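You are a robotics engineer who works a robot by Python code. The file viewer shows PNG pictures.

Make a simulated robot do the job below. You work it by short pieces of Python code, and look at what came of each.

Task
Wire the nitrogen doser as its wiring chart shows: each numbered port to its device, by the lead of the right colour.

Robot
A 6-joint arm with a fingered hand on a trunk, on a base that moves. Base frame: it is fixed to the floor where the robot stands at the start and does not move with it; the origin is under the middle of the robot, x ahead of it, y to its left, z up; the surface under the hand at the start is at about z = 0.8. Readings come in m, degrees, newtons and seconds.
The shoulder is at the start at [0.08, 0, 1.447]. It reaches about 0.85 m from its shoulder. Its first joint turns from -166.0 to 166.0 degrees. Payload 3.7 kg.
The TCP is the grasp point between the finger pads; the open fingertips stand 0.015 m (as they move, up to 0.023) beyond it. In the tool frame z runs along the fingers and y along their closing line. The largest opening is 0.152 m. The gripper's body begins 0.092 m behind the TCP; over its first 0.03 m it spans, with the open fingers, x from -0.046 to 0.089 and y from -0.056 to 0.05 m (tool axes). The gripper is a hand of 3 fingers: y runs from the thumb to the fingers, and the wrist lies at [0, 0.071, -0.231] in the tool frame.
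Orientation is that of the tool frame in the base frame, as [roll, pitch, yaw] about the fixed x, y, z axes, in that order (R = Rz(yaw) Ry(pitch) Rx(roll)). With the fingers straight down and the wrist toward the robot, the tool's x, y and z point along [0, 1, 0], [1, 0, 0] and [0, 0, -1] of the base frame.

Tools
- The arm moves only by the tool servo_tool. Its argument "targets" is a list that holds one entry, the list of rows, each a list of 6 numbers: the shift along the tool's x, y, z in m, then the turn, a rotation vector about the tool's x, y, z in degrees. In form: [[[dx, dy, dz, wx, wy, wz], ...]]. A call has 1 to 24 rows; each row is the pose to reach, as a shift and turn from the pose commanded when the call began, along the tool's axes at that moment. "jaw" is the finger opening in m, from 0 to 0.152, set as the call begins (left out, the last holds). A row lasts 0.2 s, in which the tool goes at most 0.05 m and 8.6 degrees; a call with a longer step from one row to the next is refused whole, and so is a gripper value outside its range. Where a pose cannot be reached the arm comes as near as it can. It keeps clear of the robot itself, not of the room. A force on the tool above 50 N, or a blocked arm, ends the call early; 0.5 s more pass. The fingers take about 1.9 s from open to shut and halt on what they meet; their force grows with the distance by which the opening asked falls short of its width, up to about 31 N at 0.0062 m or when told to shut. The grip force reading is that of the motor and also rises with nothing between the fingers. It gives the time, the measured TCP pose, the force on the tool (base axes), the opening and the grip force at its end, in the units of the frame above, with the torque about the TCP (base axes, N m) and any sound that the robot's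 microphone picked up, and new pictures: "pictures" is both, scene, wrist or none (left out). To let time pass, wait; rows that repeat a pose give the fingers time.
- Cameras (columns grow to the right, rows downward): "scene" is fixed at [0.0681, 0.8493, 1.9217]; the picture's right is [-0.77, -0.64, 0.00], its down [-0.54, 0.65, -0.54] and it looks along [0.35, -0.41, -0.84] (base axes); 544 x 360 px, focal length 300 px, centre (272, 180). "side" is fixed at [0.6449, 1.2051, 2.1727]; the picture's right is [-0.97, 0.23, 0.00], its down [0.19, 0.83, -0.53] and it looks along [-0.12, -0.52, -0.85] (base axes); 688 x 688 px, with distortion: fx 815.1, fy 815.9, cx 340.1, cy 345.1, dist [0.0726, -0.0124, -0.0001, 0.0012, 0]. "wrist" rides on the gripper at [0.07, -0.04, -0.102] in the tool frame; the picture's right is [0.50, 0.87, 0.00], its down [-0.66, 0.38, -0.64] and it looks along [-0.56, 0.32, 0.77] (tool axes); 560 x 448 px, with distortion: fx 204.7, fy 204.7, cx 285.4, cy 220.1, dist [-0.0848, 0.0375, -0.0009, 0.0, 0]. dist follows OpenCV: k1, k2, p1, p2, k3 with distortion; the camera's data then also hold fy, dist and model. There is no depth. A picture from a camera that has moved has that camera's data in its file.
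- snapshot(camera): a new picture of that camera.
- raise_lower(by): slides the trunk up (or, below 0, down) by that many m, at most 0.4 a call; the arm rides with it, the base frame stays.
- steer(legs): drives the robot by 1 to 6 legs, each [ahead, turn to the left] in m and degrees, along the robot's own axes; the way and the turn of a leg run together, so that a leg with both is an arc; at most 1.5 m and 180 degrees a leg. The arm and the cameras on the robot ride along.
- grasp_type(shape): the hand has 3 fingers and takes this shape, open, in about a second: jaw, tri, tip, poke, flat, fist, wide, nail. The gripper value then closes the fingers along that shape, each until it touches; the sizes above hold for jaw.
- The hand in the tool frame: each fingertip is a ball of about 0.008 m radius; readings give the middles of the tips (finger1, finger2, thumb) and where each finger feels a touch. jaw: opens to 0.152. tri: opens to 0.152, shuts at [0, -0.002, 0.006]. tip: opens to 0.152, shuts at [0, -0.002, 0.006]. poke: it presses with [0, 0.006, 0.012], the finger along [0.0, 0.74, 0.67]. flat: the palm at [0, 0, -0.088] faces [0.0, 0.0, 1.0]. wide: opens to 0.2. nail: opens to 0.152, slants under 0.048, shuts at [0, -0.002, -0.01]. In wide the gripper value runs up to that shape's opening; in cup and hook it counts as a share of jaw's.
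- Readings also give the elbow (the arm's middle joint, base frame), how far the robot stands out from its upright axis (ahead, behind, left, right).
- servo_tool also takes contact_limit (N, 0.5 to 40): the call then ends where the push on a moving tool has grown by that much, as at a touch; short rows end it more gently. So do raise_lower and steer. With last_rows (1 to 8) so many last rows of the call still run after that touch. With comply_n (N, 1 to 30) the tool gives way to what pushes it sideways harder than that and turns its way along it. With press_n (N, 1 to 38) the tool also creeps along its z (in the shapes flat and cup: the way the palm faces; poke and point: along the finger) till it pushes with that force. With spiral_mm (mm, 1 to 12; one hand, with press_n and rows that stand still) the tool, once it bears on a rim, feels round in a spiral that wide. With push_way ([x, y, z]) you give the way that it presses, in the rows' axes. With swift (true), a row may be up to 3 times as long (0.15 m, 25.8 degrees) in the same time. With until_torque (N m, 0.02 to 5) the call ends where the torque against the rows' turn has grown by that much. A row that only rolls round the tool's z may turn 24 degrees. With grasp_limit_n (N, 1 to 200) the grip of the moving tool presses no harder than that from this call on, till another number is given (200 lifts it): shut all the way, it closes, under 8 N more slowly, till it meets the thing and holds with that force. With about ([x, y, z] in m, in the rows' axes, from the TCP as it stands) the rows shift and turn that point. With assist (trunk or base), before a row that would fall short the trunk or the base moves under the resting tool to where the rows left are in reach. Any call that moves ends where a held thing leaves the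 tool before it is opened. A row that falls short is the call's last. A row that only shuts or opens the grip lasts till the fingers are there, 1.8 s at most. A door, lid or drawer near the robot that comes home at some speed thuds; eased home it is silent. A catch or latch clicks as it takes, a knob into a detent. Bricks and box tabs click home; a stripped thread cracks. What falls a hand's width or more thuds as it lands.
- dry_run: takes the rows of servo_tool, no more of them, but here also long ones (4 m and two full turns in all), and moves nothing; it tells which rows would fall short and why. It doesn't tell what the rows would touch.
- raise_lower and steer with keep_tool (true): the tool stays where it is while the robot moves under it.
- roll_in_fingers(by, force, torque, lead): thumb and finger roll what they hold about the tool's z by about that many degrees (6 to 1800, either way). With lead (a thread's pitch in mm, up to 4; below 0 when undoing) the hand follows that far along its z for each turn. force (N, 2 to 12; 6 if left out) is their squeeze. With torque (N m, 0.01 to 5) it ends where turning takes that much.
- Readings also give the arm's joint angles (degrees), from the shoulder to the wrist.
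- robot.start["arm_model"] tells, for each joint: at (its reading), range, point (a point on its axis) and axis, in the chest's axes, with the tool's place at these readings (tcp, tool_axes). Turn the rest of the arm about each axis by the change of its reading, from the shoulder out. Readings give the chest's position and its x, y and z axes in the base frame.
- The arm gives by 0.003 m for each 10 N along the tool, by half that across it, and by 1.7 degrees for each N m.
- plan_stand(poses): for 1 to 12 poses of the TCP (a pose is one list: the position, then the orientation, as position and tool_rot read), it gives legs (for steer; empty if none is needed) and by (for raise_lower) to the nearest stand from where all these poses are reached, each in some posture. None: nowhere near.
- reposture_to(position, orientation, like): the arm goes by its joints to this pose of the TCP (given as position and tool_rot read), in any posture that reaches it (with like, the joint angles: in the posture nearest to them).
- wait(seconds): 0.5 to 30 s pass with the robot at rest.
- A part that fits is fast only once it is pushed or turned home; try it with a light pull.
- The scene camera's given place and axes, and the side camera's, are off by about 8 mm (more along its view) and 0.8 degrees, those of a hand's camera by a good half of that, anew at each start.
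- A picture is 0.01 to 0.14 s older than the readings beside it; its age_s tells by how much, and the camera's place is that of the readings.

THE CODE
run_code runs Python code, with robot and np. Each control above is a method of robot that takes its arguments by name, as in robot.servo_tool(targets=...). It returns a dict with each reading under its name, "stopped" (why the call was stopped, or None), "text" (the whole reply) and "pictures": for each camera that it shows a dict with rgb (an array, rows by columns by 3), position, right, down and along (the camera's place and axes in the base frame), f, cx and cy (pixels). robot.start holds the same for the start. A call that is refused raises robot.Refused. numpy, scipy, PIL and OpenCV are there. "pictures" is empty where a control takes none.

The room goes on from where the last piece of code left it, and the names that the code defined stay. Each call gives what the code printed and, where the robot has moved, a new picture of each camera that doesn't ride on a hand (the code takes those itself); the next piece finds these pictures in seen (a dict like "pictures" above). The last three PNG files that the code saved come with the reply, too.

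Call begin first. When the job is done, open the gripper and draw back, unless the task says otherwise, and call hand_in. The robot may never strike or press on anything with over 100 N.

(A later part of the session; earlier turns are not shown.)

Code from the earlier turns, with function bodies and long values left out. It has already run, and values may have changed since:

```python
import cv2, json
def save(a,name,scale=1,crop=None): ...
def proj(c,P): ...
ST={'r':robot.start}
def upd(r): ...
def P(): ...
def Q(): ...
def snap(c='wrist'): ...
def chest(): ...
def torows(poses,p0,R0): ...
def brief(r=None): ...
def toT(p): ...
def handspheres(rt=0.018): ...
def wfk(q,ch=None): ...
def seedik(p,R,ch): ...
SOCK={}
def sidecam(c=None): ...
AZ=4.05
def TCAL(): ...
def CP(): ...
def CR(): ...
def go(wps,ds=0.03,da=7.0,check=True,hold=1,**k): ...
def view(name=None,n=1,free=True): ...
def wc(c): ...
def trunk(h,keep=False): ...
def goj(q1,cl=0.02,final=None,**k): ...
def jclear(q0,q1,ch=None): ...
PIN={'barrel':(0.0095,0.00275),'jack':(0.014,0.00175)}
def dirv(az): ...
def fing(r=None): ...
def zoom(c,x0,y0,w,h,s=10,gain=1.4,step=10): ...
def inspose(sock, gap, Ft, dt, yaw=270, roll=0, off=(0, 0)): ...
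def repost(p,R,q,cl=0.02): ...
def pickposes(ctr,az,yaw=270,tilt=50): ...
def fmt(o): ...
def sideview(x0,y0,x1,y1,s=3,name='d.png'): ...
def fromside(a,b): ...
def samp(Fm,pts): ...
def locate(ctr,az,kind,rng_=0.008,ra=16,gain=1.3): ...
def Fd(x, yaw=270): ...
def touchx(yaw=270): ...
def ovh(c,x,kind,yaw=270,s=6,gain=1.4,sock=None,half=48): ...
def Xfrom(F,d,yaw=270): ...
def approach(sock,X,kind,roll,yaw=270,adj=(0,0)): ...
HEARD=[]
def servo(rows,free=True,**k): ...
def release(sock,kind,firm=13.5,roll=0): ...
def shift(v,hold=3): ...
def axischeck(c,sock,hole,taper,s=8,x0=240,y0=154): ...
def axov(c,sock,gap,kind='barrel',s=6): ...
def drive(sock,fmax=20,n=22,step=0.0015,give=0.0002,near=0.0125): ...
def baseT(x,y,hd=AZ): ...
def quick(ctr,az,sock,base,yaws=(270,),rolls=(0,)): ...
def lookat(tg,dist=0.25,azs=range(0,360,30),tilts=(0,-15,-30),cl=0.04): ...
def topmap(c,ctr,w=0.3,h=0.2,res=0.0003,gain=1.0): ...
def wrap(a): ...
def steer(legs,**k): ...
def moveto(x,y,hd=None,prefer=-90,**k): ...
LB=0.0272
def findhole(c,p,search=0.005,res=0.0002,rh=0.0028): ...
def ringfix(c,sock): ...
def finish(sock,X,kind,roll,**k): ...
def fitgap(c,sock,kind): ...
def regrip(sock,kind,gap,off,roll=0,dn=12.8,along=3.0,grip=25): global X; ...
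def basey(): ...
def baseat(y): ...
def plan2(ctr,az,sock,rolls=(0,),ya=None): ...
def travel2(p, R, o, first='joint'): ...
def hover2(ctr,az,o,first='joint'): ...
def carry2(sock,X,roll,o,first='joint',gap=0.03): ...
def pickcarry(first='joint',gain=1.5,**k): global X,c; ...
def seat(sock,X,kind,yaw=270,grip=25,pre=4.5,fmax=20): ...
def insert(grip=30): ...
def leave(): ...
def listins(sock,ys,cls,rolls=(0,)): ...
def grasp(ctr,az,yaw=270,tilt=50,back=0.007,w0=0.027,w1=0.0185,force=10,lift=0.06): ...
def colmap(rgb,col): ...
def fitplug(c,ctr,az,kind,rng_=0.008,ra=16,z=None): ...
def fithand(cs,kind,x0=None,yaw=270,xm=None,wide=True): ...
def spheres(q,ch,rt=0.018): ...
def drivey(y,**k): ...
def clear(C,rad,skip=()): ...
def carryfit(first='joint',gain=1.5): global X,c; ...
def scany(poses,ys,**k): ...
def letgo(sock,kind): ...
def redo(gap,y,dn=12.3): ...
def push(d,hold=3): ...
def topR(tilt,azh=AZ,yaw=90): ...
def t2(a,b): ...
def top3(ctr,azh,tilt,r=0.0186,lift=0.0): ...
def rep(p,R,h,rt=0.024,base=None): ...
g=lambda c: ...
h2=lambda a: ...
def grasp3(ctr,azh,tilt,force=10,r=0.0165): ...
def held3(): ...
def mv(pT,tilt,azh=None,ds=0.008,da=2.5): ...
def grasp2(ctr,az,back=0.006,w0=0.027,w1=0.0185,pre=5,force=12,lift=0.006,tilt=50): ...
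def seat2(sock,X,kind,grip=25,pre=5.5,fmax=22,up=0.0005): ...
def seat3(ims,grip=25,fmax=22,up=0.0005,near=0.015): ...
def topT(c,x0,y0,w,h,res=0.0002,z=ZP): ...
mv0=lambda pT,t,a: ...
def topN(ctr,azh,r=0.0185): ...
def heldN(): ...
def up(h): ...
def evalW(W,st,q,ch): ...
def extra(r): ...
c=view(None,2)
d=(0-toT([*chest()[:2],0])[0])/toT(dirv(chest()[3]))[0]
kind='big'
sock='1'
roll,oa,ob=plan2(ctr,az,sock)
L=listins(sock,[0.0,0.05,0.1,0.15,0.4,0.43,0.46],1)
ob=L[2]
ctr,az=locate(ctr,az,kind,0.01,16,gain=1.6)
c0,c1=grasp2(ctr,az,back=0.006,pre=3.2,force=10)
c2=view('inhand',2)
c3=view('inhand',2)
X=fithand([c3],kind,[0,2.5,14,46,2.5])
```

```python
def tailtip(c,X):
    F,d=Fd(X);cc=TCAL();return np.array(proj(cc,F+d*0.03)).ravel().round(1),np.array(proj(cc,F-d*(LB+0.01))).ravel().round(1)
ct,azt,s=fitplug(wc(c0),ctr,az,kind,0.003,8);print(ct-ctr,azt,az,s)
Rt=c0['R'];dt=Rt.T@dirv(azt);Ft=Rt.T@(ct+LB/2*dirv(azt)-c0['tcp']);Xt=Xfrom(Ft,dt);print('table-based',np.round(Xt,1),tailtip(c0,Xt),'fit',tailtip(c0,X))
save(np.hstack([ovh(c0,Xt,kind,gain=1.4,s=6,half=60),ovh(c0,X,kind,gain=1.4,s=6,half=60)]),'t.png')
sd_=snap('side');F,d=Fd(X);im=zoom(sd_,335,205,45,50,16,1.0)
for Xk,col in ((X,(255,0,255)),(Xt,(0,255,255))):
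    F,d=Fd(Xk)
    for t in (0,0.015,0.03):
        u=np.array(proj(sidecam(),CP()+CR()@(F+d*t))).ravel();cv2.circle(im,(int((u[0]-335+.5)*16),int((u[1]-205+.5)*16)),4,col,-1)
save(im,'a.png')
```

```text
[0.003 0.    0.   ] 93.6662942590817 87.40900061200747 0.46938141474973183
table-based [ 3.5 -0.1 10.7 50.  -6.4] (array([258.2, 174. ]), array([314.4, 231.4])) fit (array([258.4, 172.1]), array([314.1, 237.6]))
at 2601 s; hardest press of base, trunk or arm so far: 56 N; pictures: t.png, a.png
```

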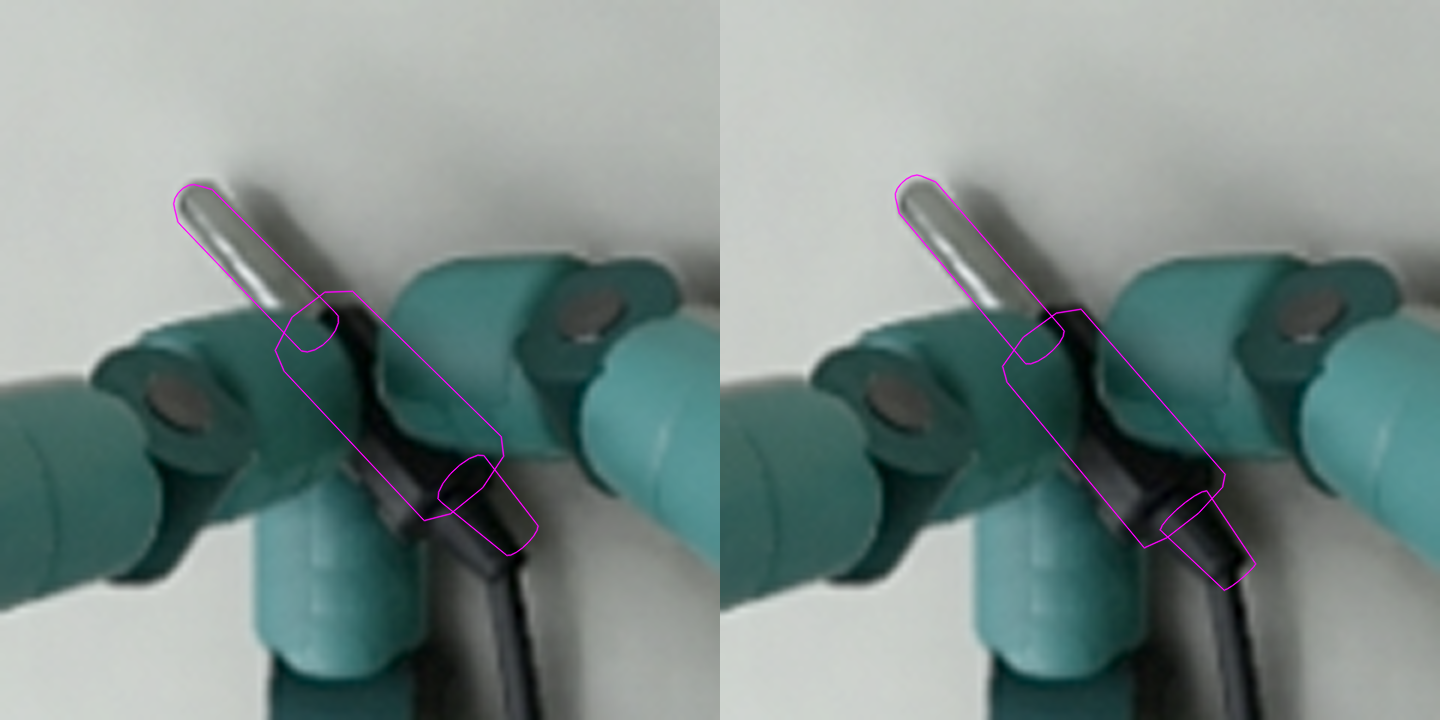

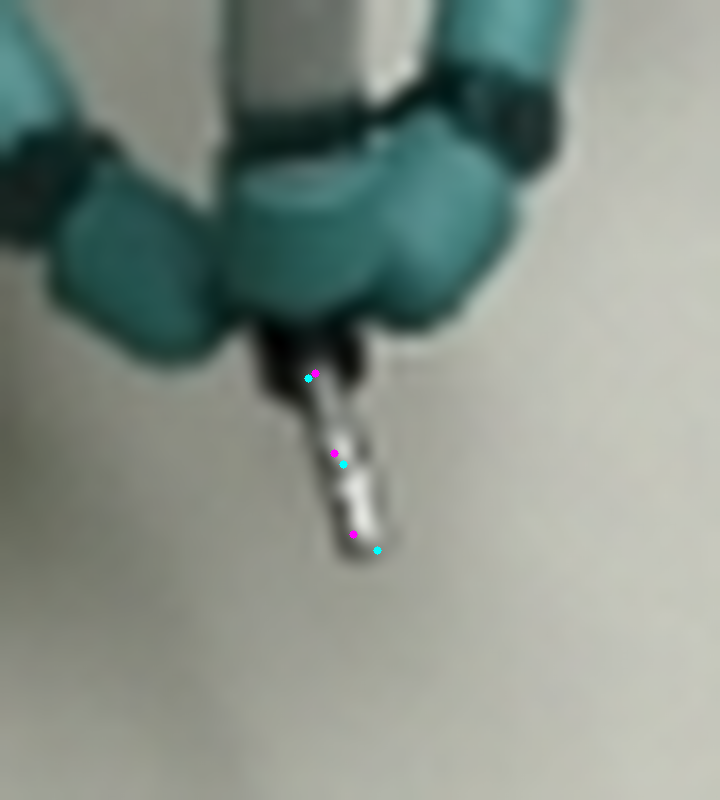

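```python
_hs=handspheres
def handspheres(rt=0.018):
    H=_hs(rt)
    if ST.get('pin') is not None: H=np.vstack([H,[*ST['pin'],0.004]])
    return H
def carryB(first,ob):
    global X,c
    F,d=Fd(X);ST['pin']=F+d*0.027
    p,R=inspose(sock,0.105,F,d,270,0);travel2(p+[0,0,0.04],R,ob,first);fing()
    go([inspose(sock,0.08,F,d,270,0)],ds=0.015);c1=view(None,2)
    go([inspose(sock,0.055,F,d,270,0)],ds=0.008);c=view('pre',2);fing();brief()
    X=fithand([c1,c],kind,X,wide=False)
    save(np.hstack([ovh(c,X,kind,sock=sock,gain=1.6,s=4,half=70),cv2.resize(c['rgb'][:336,60:480],(700,560))]),'t.png');ringfix(c,sock)
carryB('drive',ob)
```

```text
base T [-0.002  0.1  ] 94.2
Traceback (most recent call last):
  File "code208", line 9, in carryB
    p,R=inspose(sock,0.105,F,d,270,0);travel2(p+[0,0,0.04],R,ob,first);fing()
                                      ~~~~~~~^^^^^^^^^^^^^^^^^^^^^^^^^
  File "code71", line 42, in travel2
    travel(p,R,q,o['h'])
    ~~~~~~^^^^^^^^^^^^^^
  File "code39", line 10, in travel
    r=repost(np.array(p)+[0,0,chest()[2]-h],R,q,cl=cl-0.01)
  File "code27", line 5, in repost
    r=upd(robot.reposture_to(position=list(map(float,p)),orientation=list(map(float,rpy(R))),like=q7(q)));cmdreset()
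          ~~~~~~~~~~~~~~~~~~^^^^^^^^^^^^^^^^^^^^^^^^^^^^^^^^^^^^^^^^^^^^^^^^^^^^^^^^^^^^^^^^^^^^^^^^^^^^
Refused: it found no way there; nothing moved
at 2604 s; hardest press of base, trunk or arm so far: 56 N; pictures: scene, side
```

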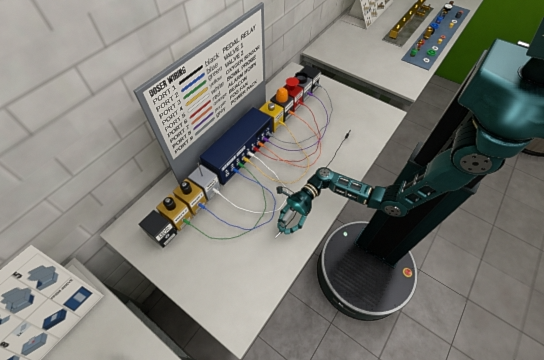

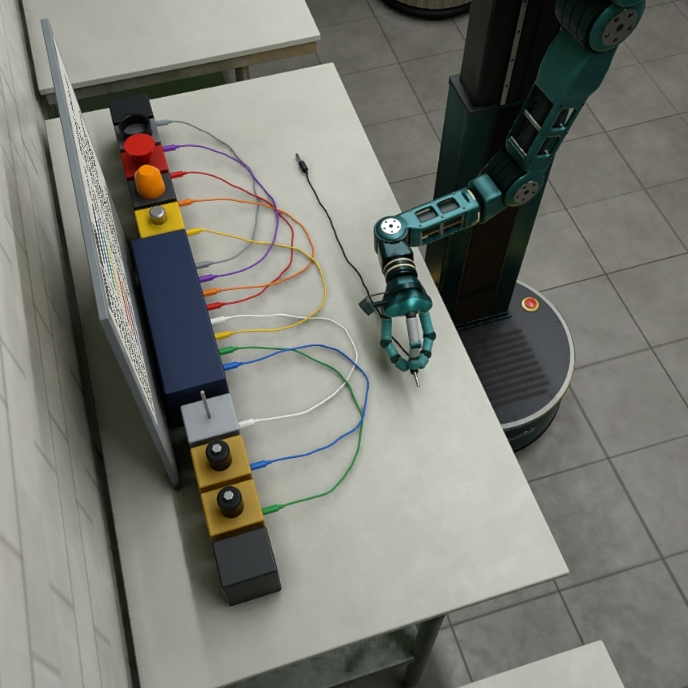

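```python
fing()
def staged(p,R,o,fr=(0.25,0.5),zmax=0.96):
    ch=list(chest());ch[2]=o['h'];q1=min(seedik(p,R,ch),key=lambda s:np.abs(s-o['q0']).max());q0=Q()
    for t in fr:
        qm=q0+(q1-q0)*t;pm,Rm=wfk(qm);print(t,qm.round(),toT(pm).round(3),jclear(Q(),qm))
        repost(pm,Rm,qm,0.04)
        if touchx() is None: raise RuntimeError('lost')
        h=max(chest()[2]-(P()[2]-zmax),o['h']+0.03);ch2=list(chest());ch2[2]=h
        if h<chest()[2]-0.01 and jclear(Q(),q1,ch2)[0]>0.05: trunk(h)
F,d=Fd(X);p,R=inspose(sock,0.105,F,d,270,0)
staged(p+[0,0,0.04],R,ob);brief();fing()
carryB('drive',ob)
```

```text
w 0.0166 gf 10.4 r [14.4 15.2  6.4] z [5.5 5.9 1.8] F [0.0, -0.3, 0.0] {'touch': [[0.0074, 0.007, 0.0044], [-0.0069, 0.0073, 0.0055], None]}
0.25 [ 78.  13.  83. 104. -45.  73.] [0.506 0.449 0.984] (0.058, 'table')
0.5 [ 73.  17.  88. 117. -15.  58.] [0.59  0.402 1.042] (0.1079, 'column')
p [0.5605, 0.4425, 0.96] rot [-108.6, -7.9, -58.1] F [0.5, -0.4, 0.6] w 0.0165 gf 10.2 q [74.0, 17.0, 88.0, 114.0, -15.0, 62.0] ch [-0.01, 0.095, 1.246, 94.238] stop None
w 0.0165 gf 10.2 r [14.4 15.2  6.4] z [5.5 5.9 1.8] F [0.5, -0.4, 0.6] {'touch': [[0.007, 0.0071, 0.0051], [-0.0072, 0.0071, 0.0045], None]}
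Traceback (most recent call last):
  File "code208", line 9, in carryB
    p,R=inspose(sock,0.105,F,d,270,0);travel2(p+[0,0,0.04],R,ob,first);fing()
                                      ~~~~~~~^^^^^^^^^^^^^^^^^^^^^^^^^
  File "code71", line 42, in travel2
    travel(p,R,q,o['h'])
    ~~~~~~^^^^^^^^^^^^^^
  File "code39", line 10, in travel
    r=repost(np.array(p)+[0,0,chest()[2]-h],R,q,cl=cl-0.01)
  File "code27", line 5, in repost
    r=upd(robot.reposture_to(position=list(map(float,p)),orientation=list(map(float,rpy(R))),like=q7(q)));cmdreset()
          ~~~~~~~~~~~~~~~~~~^^^^^^^^^^^^^^^^^^^^^^^^^^^^^^^^^^^^^^^^^^^^^^^^^^^^^^^^^^^^^^^^^^^^^^^^^^^^
Refused: it found no way there; nothing moved
at 2609 s; hardest press of base, trunk or arm so far: 56 N; pictures: scene, side
```

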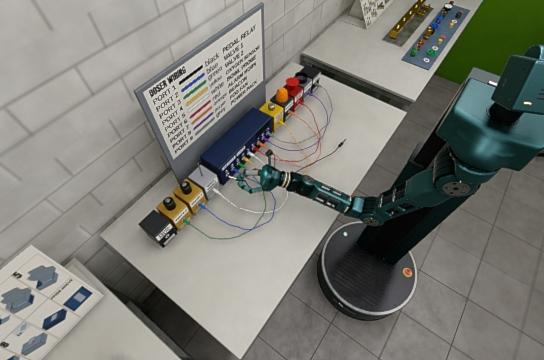

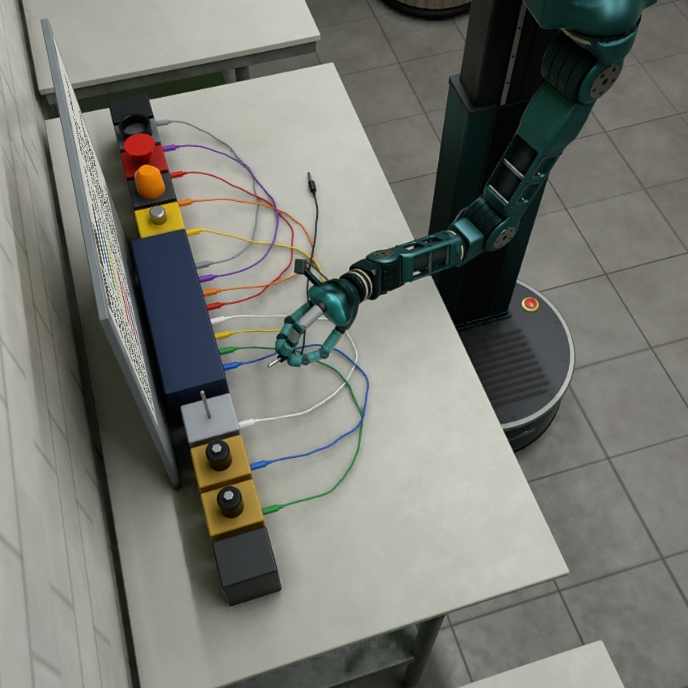

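```python
for gap,dz in [(0.105,0.04),(0.085,0.04),(0.08,0.06),(0.07,0.06)]:
    p,R=inspose(sock,gap,F,d,270,0);p=p+[0,0,dz]
    for h in (1.2,1.246):
        ch=list(chest());ch[2]=h;S_=seedik(p,R,ch);print(gap,dz,h,[(s.round().tolist(),jclear(Q(),s,ch)) for s in S_])
print(robot.start['arm_model'])
```

```text
0.105 0.04 1.2 [([64.0, 26.0, 96.0, -36.0, -45.0, -150.0], (0.0501, 'table')), ([64.0, 26.0, 96.0, 144.0, 45.0, 30.0], (0.0453, 'doser'))]
0.105 0.04 1.246 [([64.0, 23.0, 90.0, -43.0, -38.0, -141.0], (0.0726, 'table')), ([64.0, 23.0, 90.0, 137.0, 38.0, 39.0], (0.0527, 'doser'))]
0.085 0.04 1.2 [([65.0, 29.0, 91.0, -36.0, -43.0, -149.0], (0.0501, 'table')), ([65.0, 29.0, 91.0, 144.0, 43.0, 31.0], (0.0339, 'doser'))]
0.085 0.04 1.246 [([65.0, 26.0, 85.0, -43.0, -36.0, -140.0], (0.055, 'devs')), ([65.0, 26.0, 85.0, 137.0, 36.0, 40.0], (0.0396, 'doser'))]
0.08 0.06 1.2 [([65.0, 31.0, 92.0, -34.0, -45.0, -152.0], (0.05, 'devs')), ([65.0, 31.0, 92.0, 146.0, 45.0, 28.0], (0.0327, 'doser'))]
0.08 0.06 1.246 [([65.0, 28.0, 87.0, -40.0, -38.0, -144.0], (0.05, 'devs')), ([65.0, 28.0, 87.0, 140.0, 38.0, 36.0], (0.0388, 'doser'))]
0.07 0.06 1.2 [([66.0, 32.0, 90.0, -34.0, -44.0, -151.0], (0.04, 'devs')), ([66.0, 32.0, 90.0, 146.0, 44.0, 29.0], (0.0259, 'doser'))]
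0.07 0.06 1.246 [([66.0, 29.0, 84.0, -40.0, -37.0, -144.0], (0.04, 'devs')), ([66.0, 29.0, 84.0, 140.0, 37.0, 36.0], (0.0312, 'doser'))]
{'at': [11.75, 49.32, 0.0, 26.68, -8.32, -115.17, -12.61], 'range': [[-164.0, 164.0], [-66.0, 124.0], [0.0, 0.0], [2.0, 147.0], [-164.0, 164.0], [-115.0, 55.0], [-172.0, 172.0]], 'point': [[0.0799, 0.0001, 0.0983], [0.0799, 0.0001, 0.0001], [0.156, -0.0158, -0.0667], [0.3557, -0.0573, -0.1958], [0.427, -0.0722, -0.2501], [0.596, -0.1073, -0.2932], [0.551, -0.1073, -0.3468]], 'axis': [[0.0, 0.0, -1.0], [-0.2037, -0.979, 0.0], [0.0, 0.0, 0.0], [-0.2037, -0.979, 0.0], [0.9499, -0.1977, -0.2419], [-0.1673, -0.9759, 0.1404], [-0.6428, 0.0, -0.7661]], 'slides': [False, False, False, False, False, False, False], 'tcp': [0.5253, -0.1073, -0.5237], 'tool_axes': [[0.0, 1.0, 0.0], [1.0, 0.0, 0.0], [0.0, 0.0, -1.0]]}
at 2609 s; hardest press of base, trunk or arm so far: 56 N; pictures: none, as the robot has not moved
```

```python
p,R=inspose(sock,0.105,F,d,270,0);p=p+[0,0,0.086];q1=[s for s in seedik(p,R,chest()) if s[4]>0][0];q0=Q();print(q1.round())
for t in (0.6,0.5,0.7,0.8):
    qm=q0+(q1-q0)*t;pm,Rm=wfk(qm);print(t,qm.round(),toT(pm).round(3),jclear(Q(),qm))
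    try: repost(pm,Rm,qm,0.035);break
    except robot.Refused as e: print(e)
brief();fing()
```

```text
[ 64.  26.  96. 144.  45.  30.]
0.6 [ 68.  22.  93. 132.  21.  43.] [0.613 0.361 0.975] (0.0691, 'doser')
it found no way there; nothing moved
0.5 [ 69.  22.  92. 129.  15.  46.] [0.615 0.364 0.978] (0.073, 'doser')
p [0.588, 0.4063, 0.9773] rot [-116.2, -1.1, -76.7] F [-0.6, -1.0, 0.0] w 0.0165 gf 10.2 q [69.0, 22.0, 92.0, 129.0, 15.0, 46.0] ch [-0.009, 0.096, 1.246, 94.238] stop None
w 0.0165 gf 10.2 r [14.4 15.2  6.4] z [5.5 5.9 1.8] F [-0.6, -1.0, 0.0] {'touch': [[0.0072, 0.007, 0.0057], [-0.0067, 0.0077, 0.0038], None]}
at 2611 s; hardest press of base, trunk or arm so far: 56 N; pictures: scene, side
```

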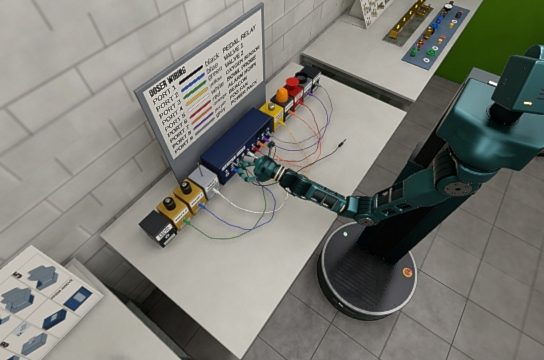

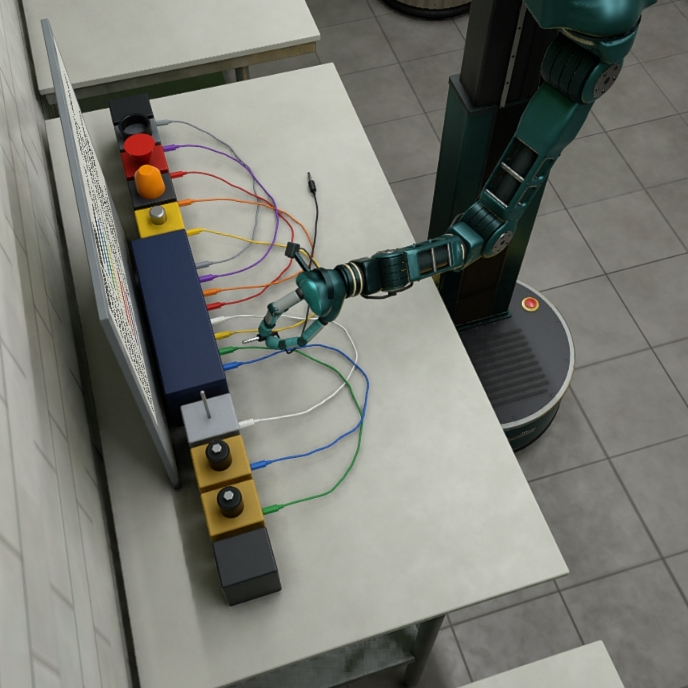

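```python
ps=[(p,R),inspose(sock,0.06,F,d,270,0),inspose(sock,0.0,F,d,270,0)]
r=robot.dry_run(targets=[[list(map(float,x)) for x in torows(ps,CP(),CR())]]);print(r['text'])
```

```text
every row is in reach
fingertips at the last pose, as now bent (base frame): [[0.662, 0.404, 0.855], [0.659, 0.429, 0.855], [0.668, 0.417, 0.868]]
at 2611 s; hardest press of base, trunk or arm so far: 56 N; pictures: scene, side
```

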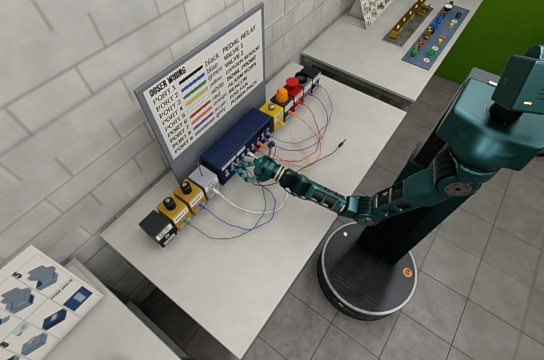

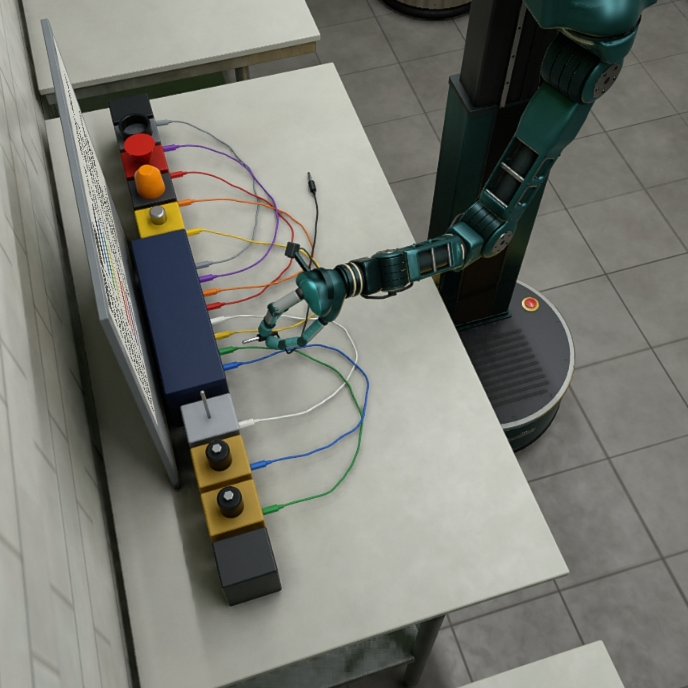

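```python
go([(p,R)],ds=0.012,da=3);brief();trunk(1.2);fing()
def standoff():
    global X,c
    F,d=Fd(X)
    go([inspose(sock,0.08,F,d,270,0)],ds=0.01);c1=view(None,2)
    go([inspose(sock,0.055,F,d,270,0)],ds=0.008);c=view('pre',2);fing();brief()
    X=fithand([c1,c],kind,X,wide=False)
    save(np.hstack([ovh(c,X,kind,sock=sock,gain=1.6,s=4,half=70),cv2.resize(c['rgb'][:336,60:480],(700,560))]),'t.png');ringfix(c,sock)
standoff()
```

```text
p [0.5579, 0.409, 0.9484] rot [-135.8, -0.2, -84.4] F [0.5, -0.4, 0.7] w 0.0165 gf 9.9 q [64.0, 26.0, 97.0, 143.0, 45.0, 30.0] ch [-0.009, 0.096, 1.246, 94.238] stop None
w 0.0165 gf 10.3 r [14.4 15.2  6.4] z [5.5 5.9 1.8] F [-0.2, 0.3, 0.0] {'touch': [[0.0068, 0.0066, 0.0046], [-0.0076, 0.0075, 0.005], None]}
w 0.0143 gf 10.1 r [14.4 15.2  6.4] z [4.8 5.9 1.6] F [0.24, -0.22, 0.19] {'touch': [[0.0072, 0.0064, 0.0051], [-0.007, 0.0073, 0.0044], None]}
p [0.6092, 0.4118, 0.8625] rot [-135.9, 0.0, -84.8] F [-0.1, 1.0, 0.5] w 0.0143 gf 10.1 q [67.0, 31.0, 77.0, 136.0, 33.0, 42.0] ch [-0.01, 0.095, 1.202, 94.238] stop None
inhand lat,along,down,tilt,yaw [-0.2  0.4 13.1 45.1  1.7] score 0.83 xm 0.1
ring off [ 0.3 -0.9] 0.98
at 2618 s; hardest press of base, trunk or arm so far: 56 N; pictures: scene, side, t.png
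```

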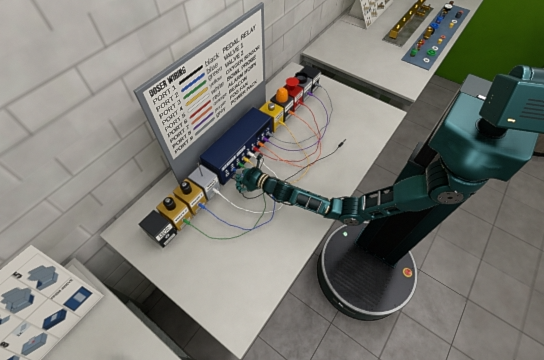

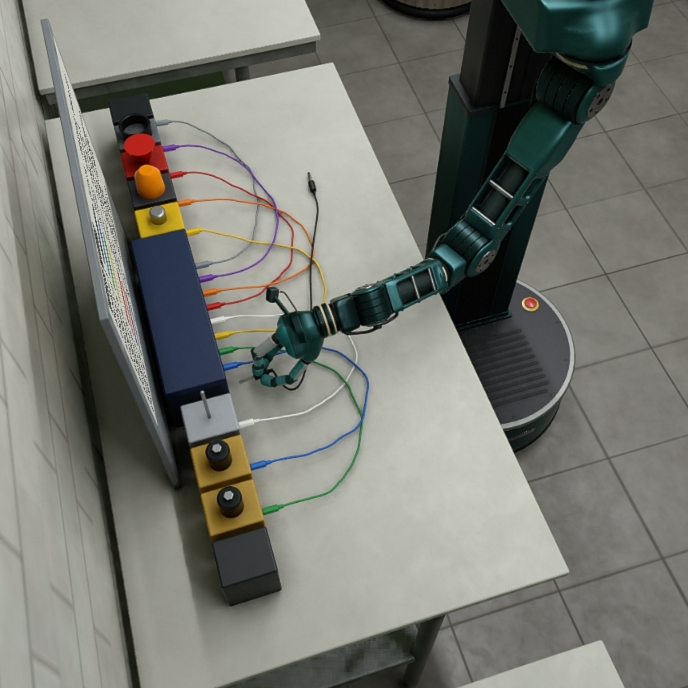

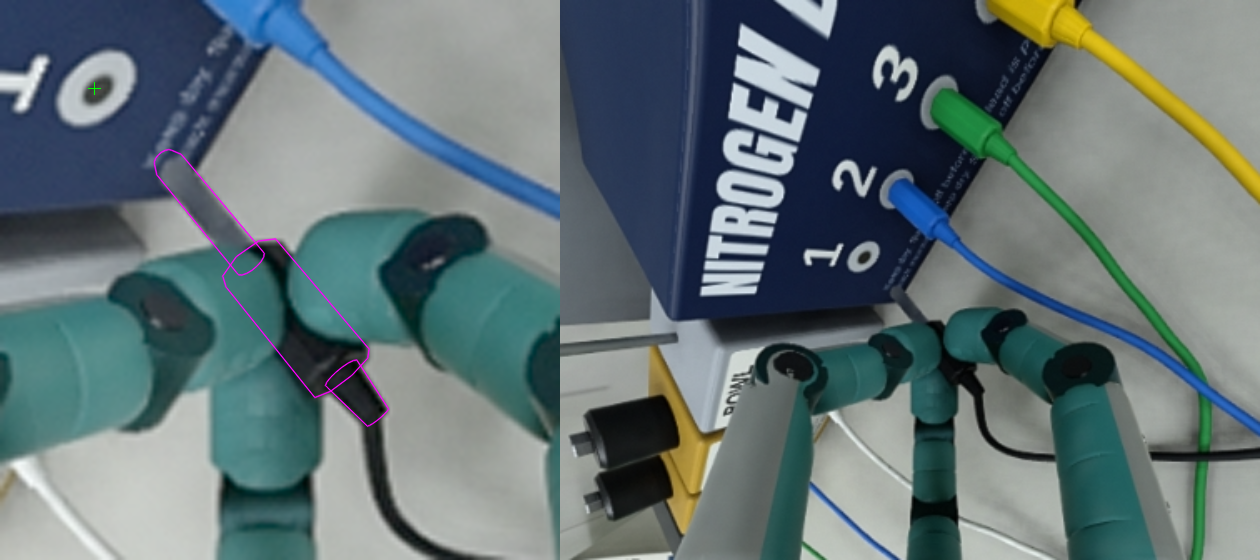

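```python
c=approach(sock,X,kind,0);im0=ovh(c,X,kind,270,4,1.6,sock,half=62)
def feed(sock,pre=5.5,n=24,step=0.0015,give=0.0003,stop=0.026):
    HEARD.clear();log=[];xs=toT(SOCK[sock])[0];Fv,d=Fd(X);F=np.zeros(3)
    dep=lambda: PIN[kind][0]-(xs-toT(P()+CR()@Fv)[0])
    for i in range(n):
        lat=np.array([0,F[1],F[2]]);lat=np.sign(lat)*np.maximum(np.abs(lat)-0.5,0)*give
        F=shift(np.array([step,0,0])+lat,3);log.append(f"{dep()*1e3:.1f}:{-F[0]:.1f}({F[1]:.1f},{F[2]:.1f})")
        if -F[0]>pre or HEARD or dep()>stop or np.hypot(F[1],F[2])>3.5: break
    print(' '.join(log));fing();return view(None,1,False)
c=feed(sock,pre=4.5,n=6,step=0.0012)
save(np.hstack([im0,ovh(c,X,kind,270,4,1.6,sock,half=62)]),'t.png')
```

```text
ring off [-0.4  0.2] 0.98
stopped True pin depth mm 0.4
w 0.0143 gf 10.0 r [14.4 15.8  6.4] z [4.8 4.8 1.6] F [-1.09, 0.01, -0.08] {'touch': [[0.0062, 0.0069, 0.0053], [-0.0071, 0.0064, 0.0052], None]}
1.1:2.5(0.0,0.3) 1.2:3.4(-0.3,0.3) 0.7:6.7(-0.5,0.9)
w 0.0144 gf 10.4 r [14.4 15.8  6.4] z [4.8 4.8 1.6] F [-6.62, -1.02, 0.92] {'touch': [[0.0059, 0.0071, 0.0049], [-0.0066, 0.008, 0.0052], None]}
at 2628 s; hardest press of base, trunk or arm so far: 56 N; pictures: scene, side, t.png
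```

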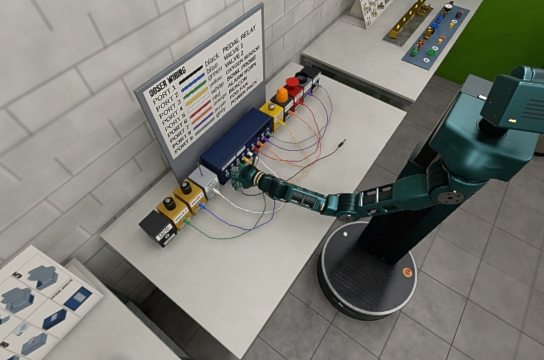

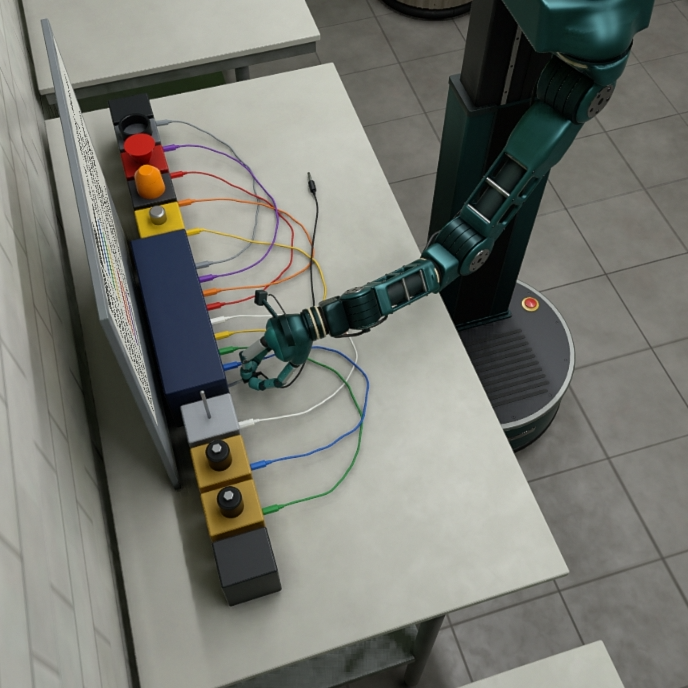

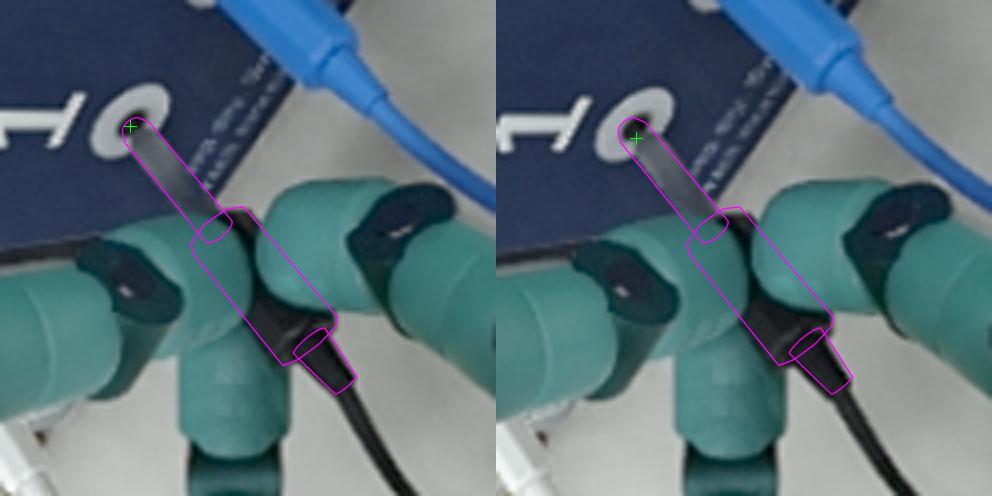

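```python
cA=c;F_=push(-0.003,3);print(F_);cB=view(None,2,False);F_=push(-0.003,3);print(F_);cC=view(None,2,False)
save(np.hstack([zoom(k_,238,152,40,40,13,1.5) for k_ in (cA,cB,cC)]),'t.png')
Fv,d=Fd(X);print(np.array(proj(TCAL(),Fv+d*(0.03-0.003175))).ravel(),[np.array(proj(wc(k_),SOCK[sock])).ravel().round(1) for k_ in (cA,cB,cC)])
```

```text
[-2.4155  0.4317 -0.22  ]
[0.2242 0.335  0.41  ]
[260.0294 172.9849] [array([260.6, 174.1]), array([258.5, 171.6]), array([256.4, 169.1])]
at 2632 s; hardest press of base, trunk or arm so far: 56 N; pictures: scene, side, t.png
```

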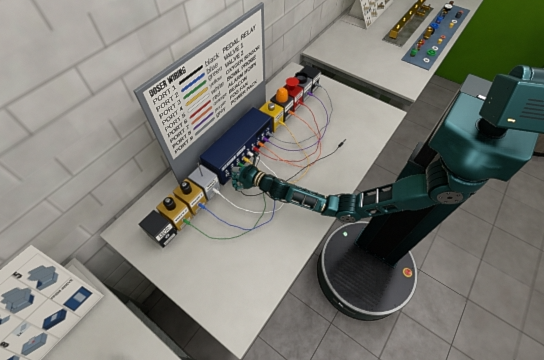

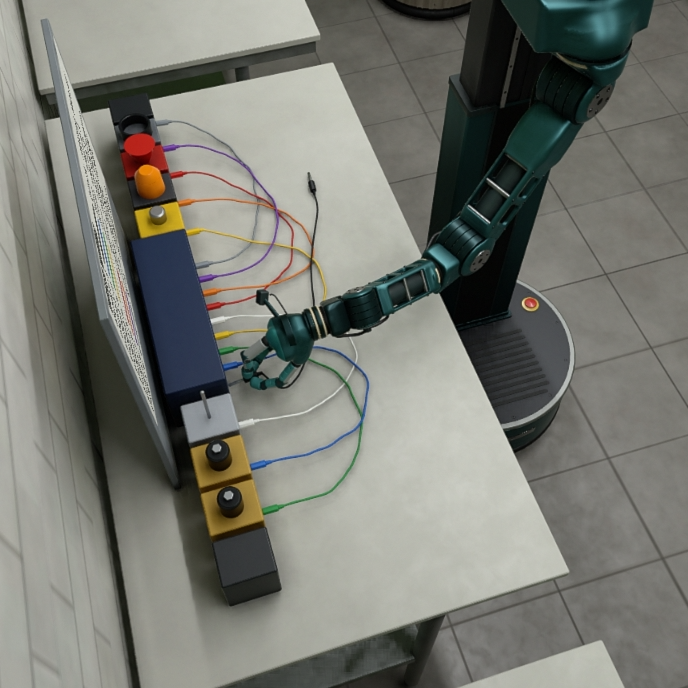

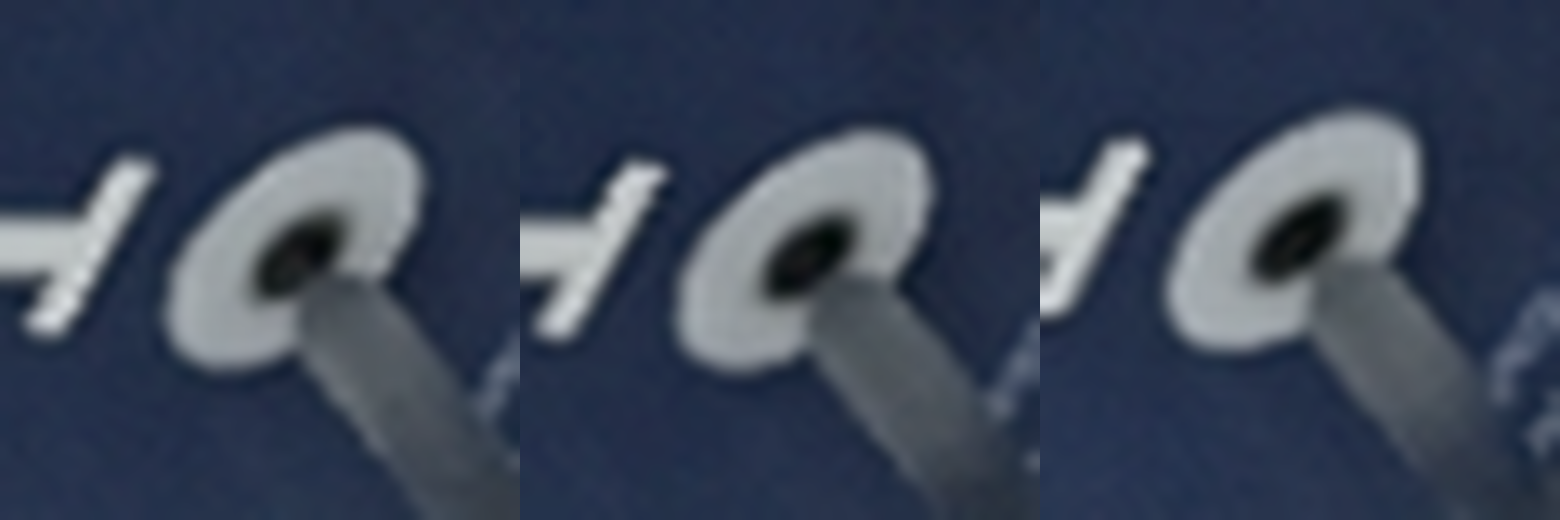

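```python
shift([0,-0.0006,0.001]);c=feed(sock,pre=4.5,n=9,step=0.001)
save(ovh(c,X,kind,270,6,1.6,sock,half=62),'t.png')
```

```text
-0.9:-0.4(-0.2,0.0) -0.1:-0.1(0.1,0.1) 1.0:0.3(-0.0,0.2) 1.0:0.5(-0.0,-0.0) 4.1:0.0(-0.7,0.2) 4.7:0.5(-0.7,0.0) 4.7:0.2(-0.4,-0.0) 6.5:-0.1(-0.4,0.2) 8.1:0.0(-0.8,0.2)
w 0.0143 gf 9.5 r [14.4 15.8  6.4] z [4.8 4.8 1.6] F [0.04, -0.76, 0.21] {'touch': [[0.0058, 0.0067, 0.0049], [-0.0069, 0.0072, 0.0051], [-0.0003, 0.0, 0.0054]]}
at 2644 s; hardest press of base, trunk or arm so far: 56 N; pictures: scene, side, t.png
```

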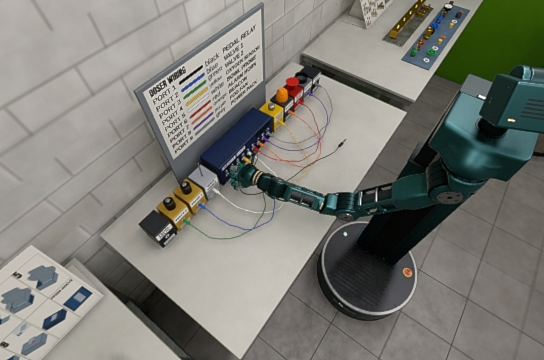

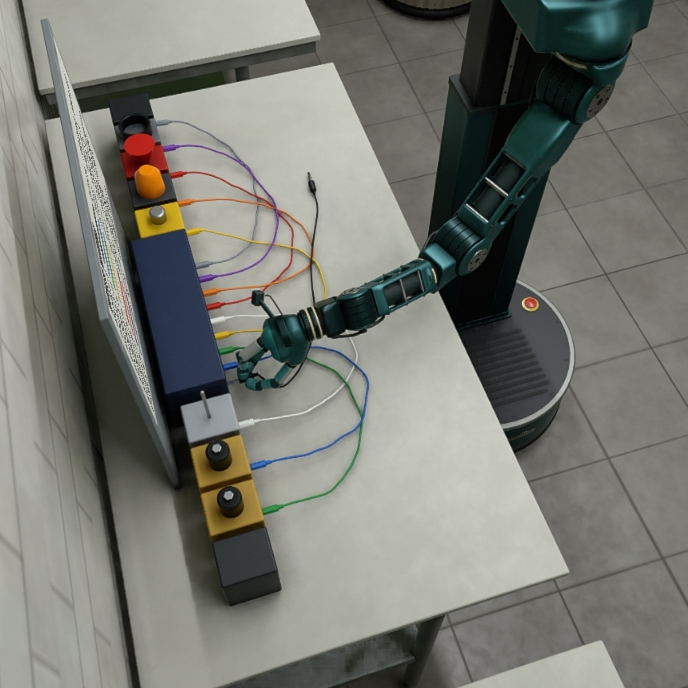

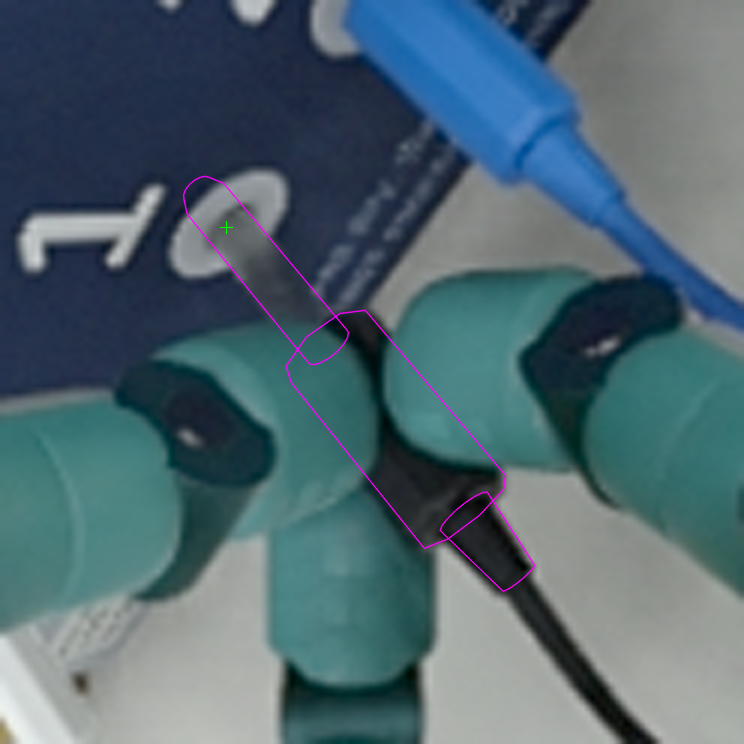

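```python
c=feed(sock,pre=5.5,n=20,step=0.0013,stop=0.029)
ims=[ovh(c,X,kind,270,4,1.6,sock)];save(ovh(c,X,kind,270,6,1.6,sock,half=62),'t.png')
```

```text
9.4:0.4(-0.6,-0.1) 9.9:2.0(-0.7,-0.7) 10.2:3.7(-0.7,-0.4) 11.4:6.0(-0.5,-0.7)
w 0.0144 gf 9.9 r [14.4 15.8  6.4] z [4.8 4.8 1.6] F [-5.91, -0.87, -0.72] {'touch': [[0.0056, 0.0067, 0.0049], [-0.0072, 0.007, 0.0056], [-0.0002, 0.0005, 0.0065]]}
at 2648 s; hardest press of base, trunk or arm so far: 56 N; pictures: scene, side, t.png
```

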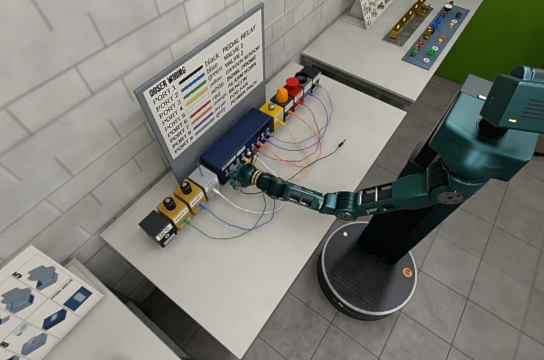

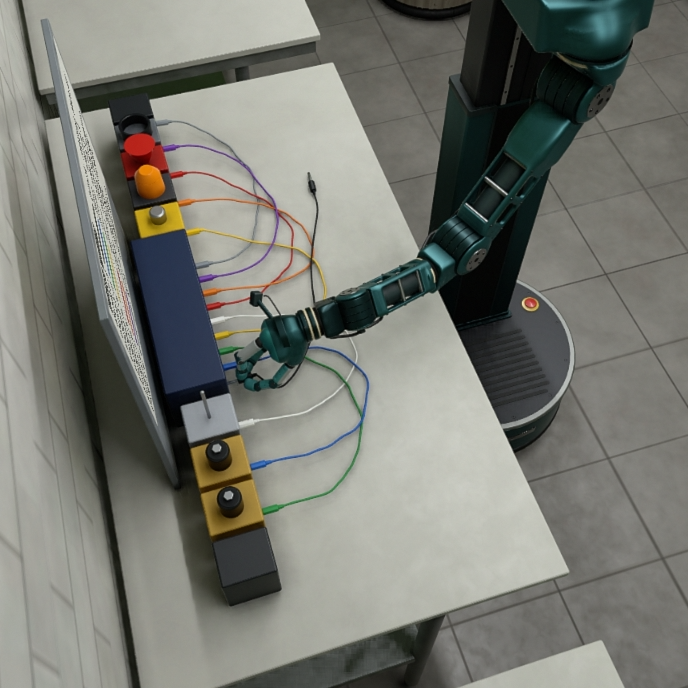

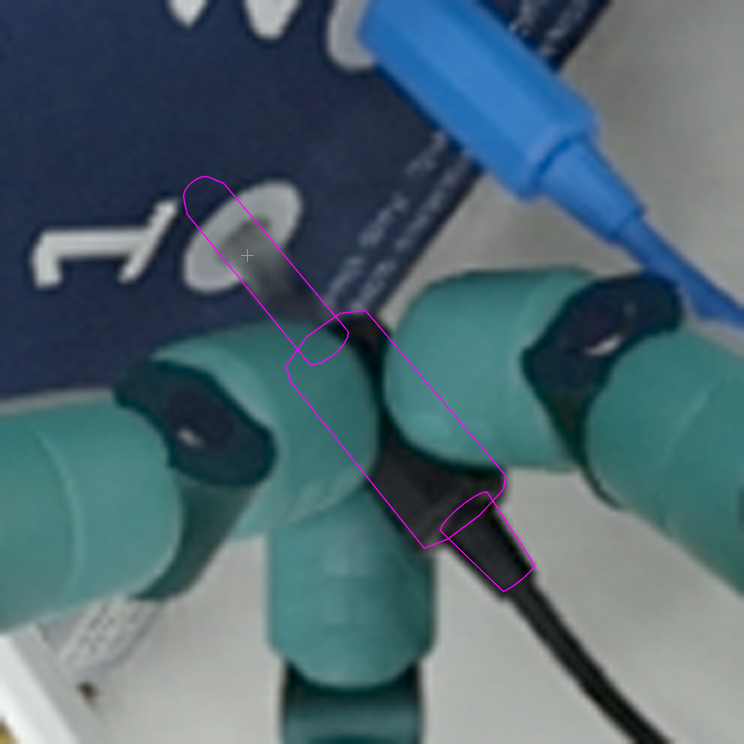

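```python
ST['pin']=None
ok=seat3(ims,grip=26,up=0.0,fmax=24,near=0.0135);print(ok)
```

```text
w 0.0124 gf 25.8 r [12.6 12.2  2.6] z [ 4.7  3.2 -3.1] F [-4.06, -0.57, -0.23] {'touch': [[0.0057, 0.008, 0.0087], [-0.0064, 0.0077, 0.0097], [0.0, 0.0039, 0.0053]]}
  >> ['heard: snap']
34.8:4.7(-0.1,-0.1) 31.4:3.2(-0.3,-0.1) 31.1:2.8(0.6,-0.6) 28.4:4.5(0.6,0.3) 28.2:7.3(0.0,0.3) 26.4:9.5(0.3,-0.3) 24.5:10.2(0.1,0.3) 21.6:8.6(-0.1,0.3) 20.4:9.9(0.6,0.5) 18.6:9.1(0.7,0.0) 16.8:9.0(0.8,-0.0) snap 16.4:9.6(0.4,-0.4) 16.3:10.0(-0.0,1.1)
w 0.0116 gf 25.7 r [12.6 12.6  2.6] z [ 4.7  3.6 -3.1] F [-10.0, -0.72, 1.15] {'touch': [[0.006, 0.008, 0.0103], [-0.0063, 0.008, 0.0088], [-0.0003, 0.0039, 0.0055]]}
SNAP
15.9:13.1 15.2:15.9 unloaded [ 0.7  1.  -0.4] back 7 [2.7 0.1 2.9]
w 0.0172 gf 0.0 r [17.  17.9 17. ] z [5.8 5.9 5.2] F [0.01, -0.07, 0.52] {}
True
at 2681 s; hardest press of base, trunk or arm so far: 56 N; pictures: scene, side, f.png
```

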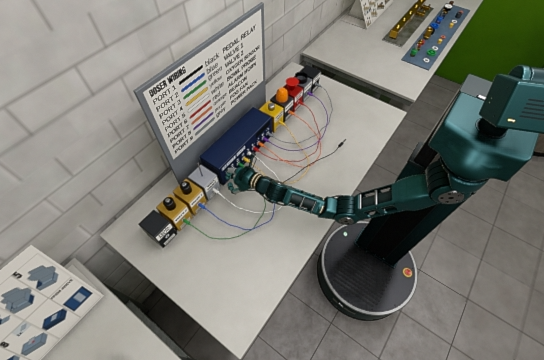

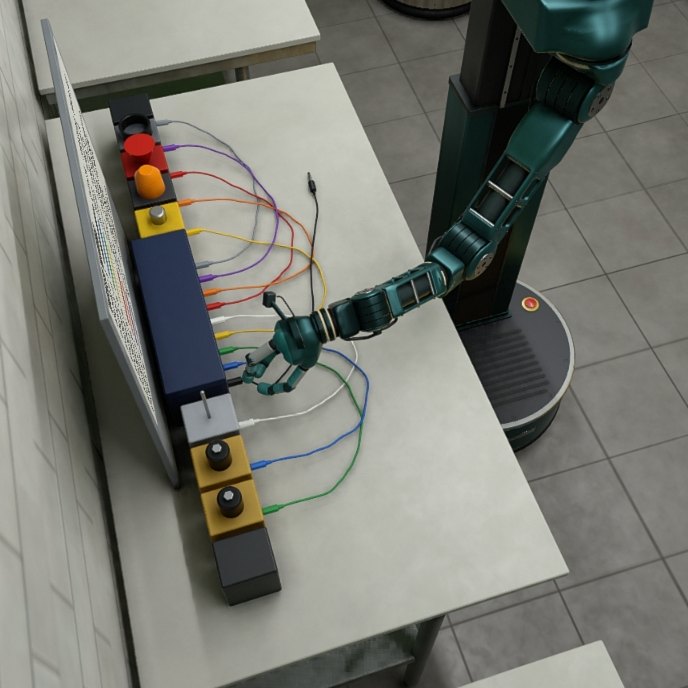

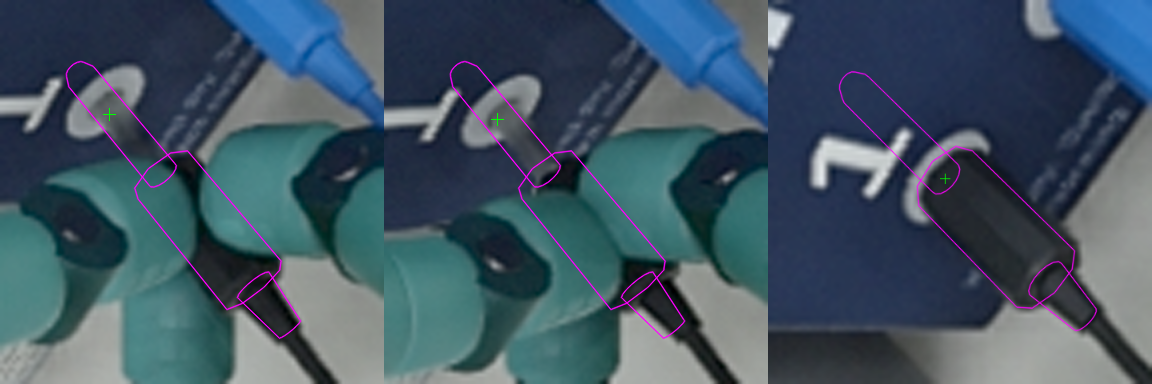

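```python
sideview(285,155,345,215,10);ST['sv']=(0,0,1)
sock='relay';ctr,az=fromside((312.3,185.5),(309,172)); print(toT(ctr),az)
roll,oa,ob=plan2(ctr,az,sock)
for o in scany(pickposes(ctr,az),[basey(),0.2,0.3,0.385]): print(round(o['y'],2),fmt(o))
L=listins(sock,[0.35,0.385,0.42],-1)
```

```text
[ 0.4042 -0.1005  0.8065] -92.06963240748578
33 roll 0 | y=0.22 h=1.200 m=35 cl=0.051 q=[107, 30, 82, -86, -80, -112] | y=0.39 h=1.200 m=20 cl=0.067 q=[58, 32, 82, -55, -41, -131] | turn 96
32 roll 0 | y=0.17 h=1.250 m=30 cl=0.054 q=[101, 26, 77, -89, -85, -103] | y=0.39 h=1.200 m=20 cl=0.067 q=[58, 32, 82, -55, -41, -131] | turn 97
0.1 h=1.200 m=20 cl=0.054 q=[92, 26, 88, -92, -94, -114]
0.2 h=1.200 m=33 cl=0.054 q=[105, 29, 83, -87, -82, -112]
0 roll 0 y=0.35 h=1.150 m=23 cl=0.056 q=[54, 38, 81, -54, -47, -135]
1 roll 0 y=0.39 h=1.150 m=23 cl=0.046 q=[58, 35, 88, -48, -46, -141]
2 roll 0 y=0.42 h=1.200 m=17 cl=0.067 q=[61, 29, 87, -49, -40, -137]
at 2681 s; hardest press of base, trunk or arm so far: 56 N; pictures: d.png
```

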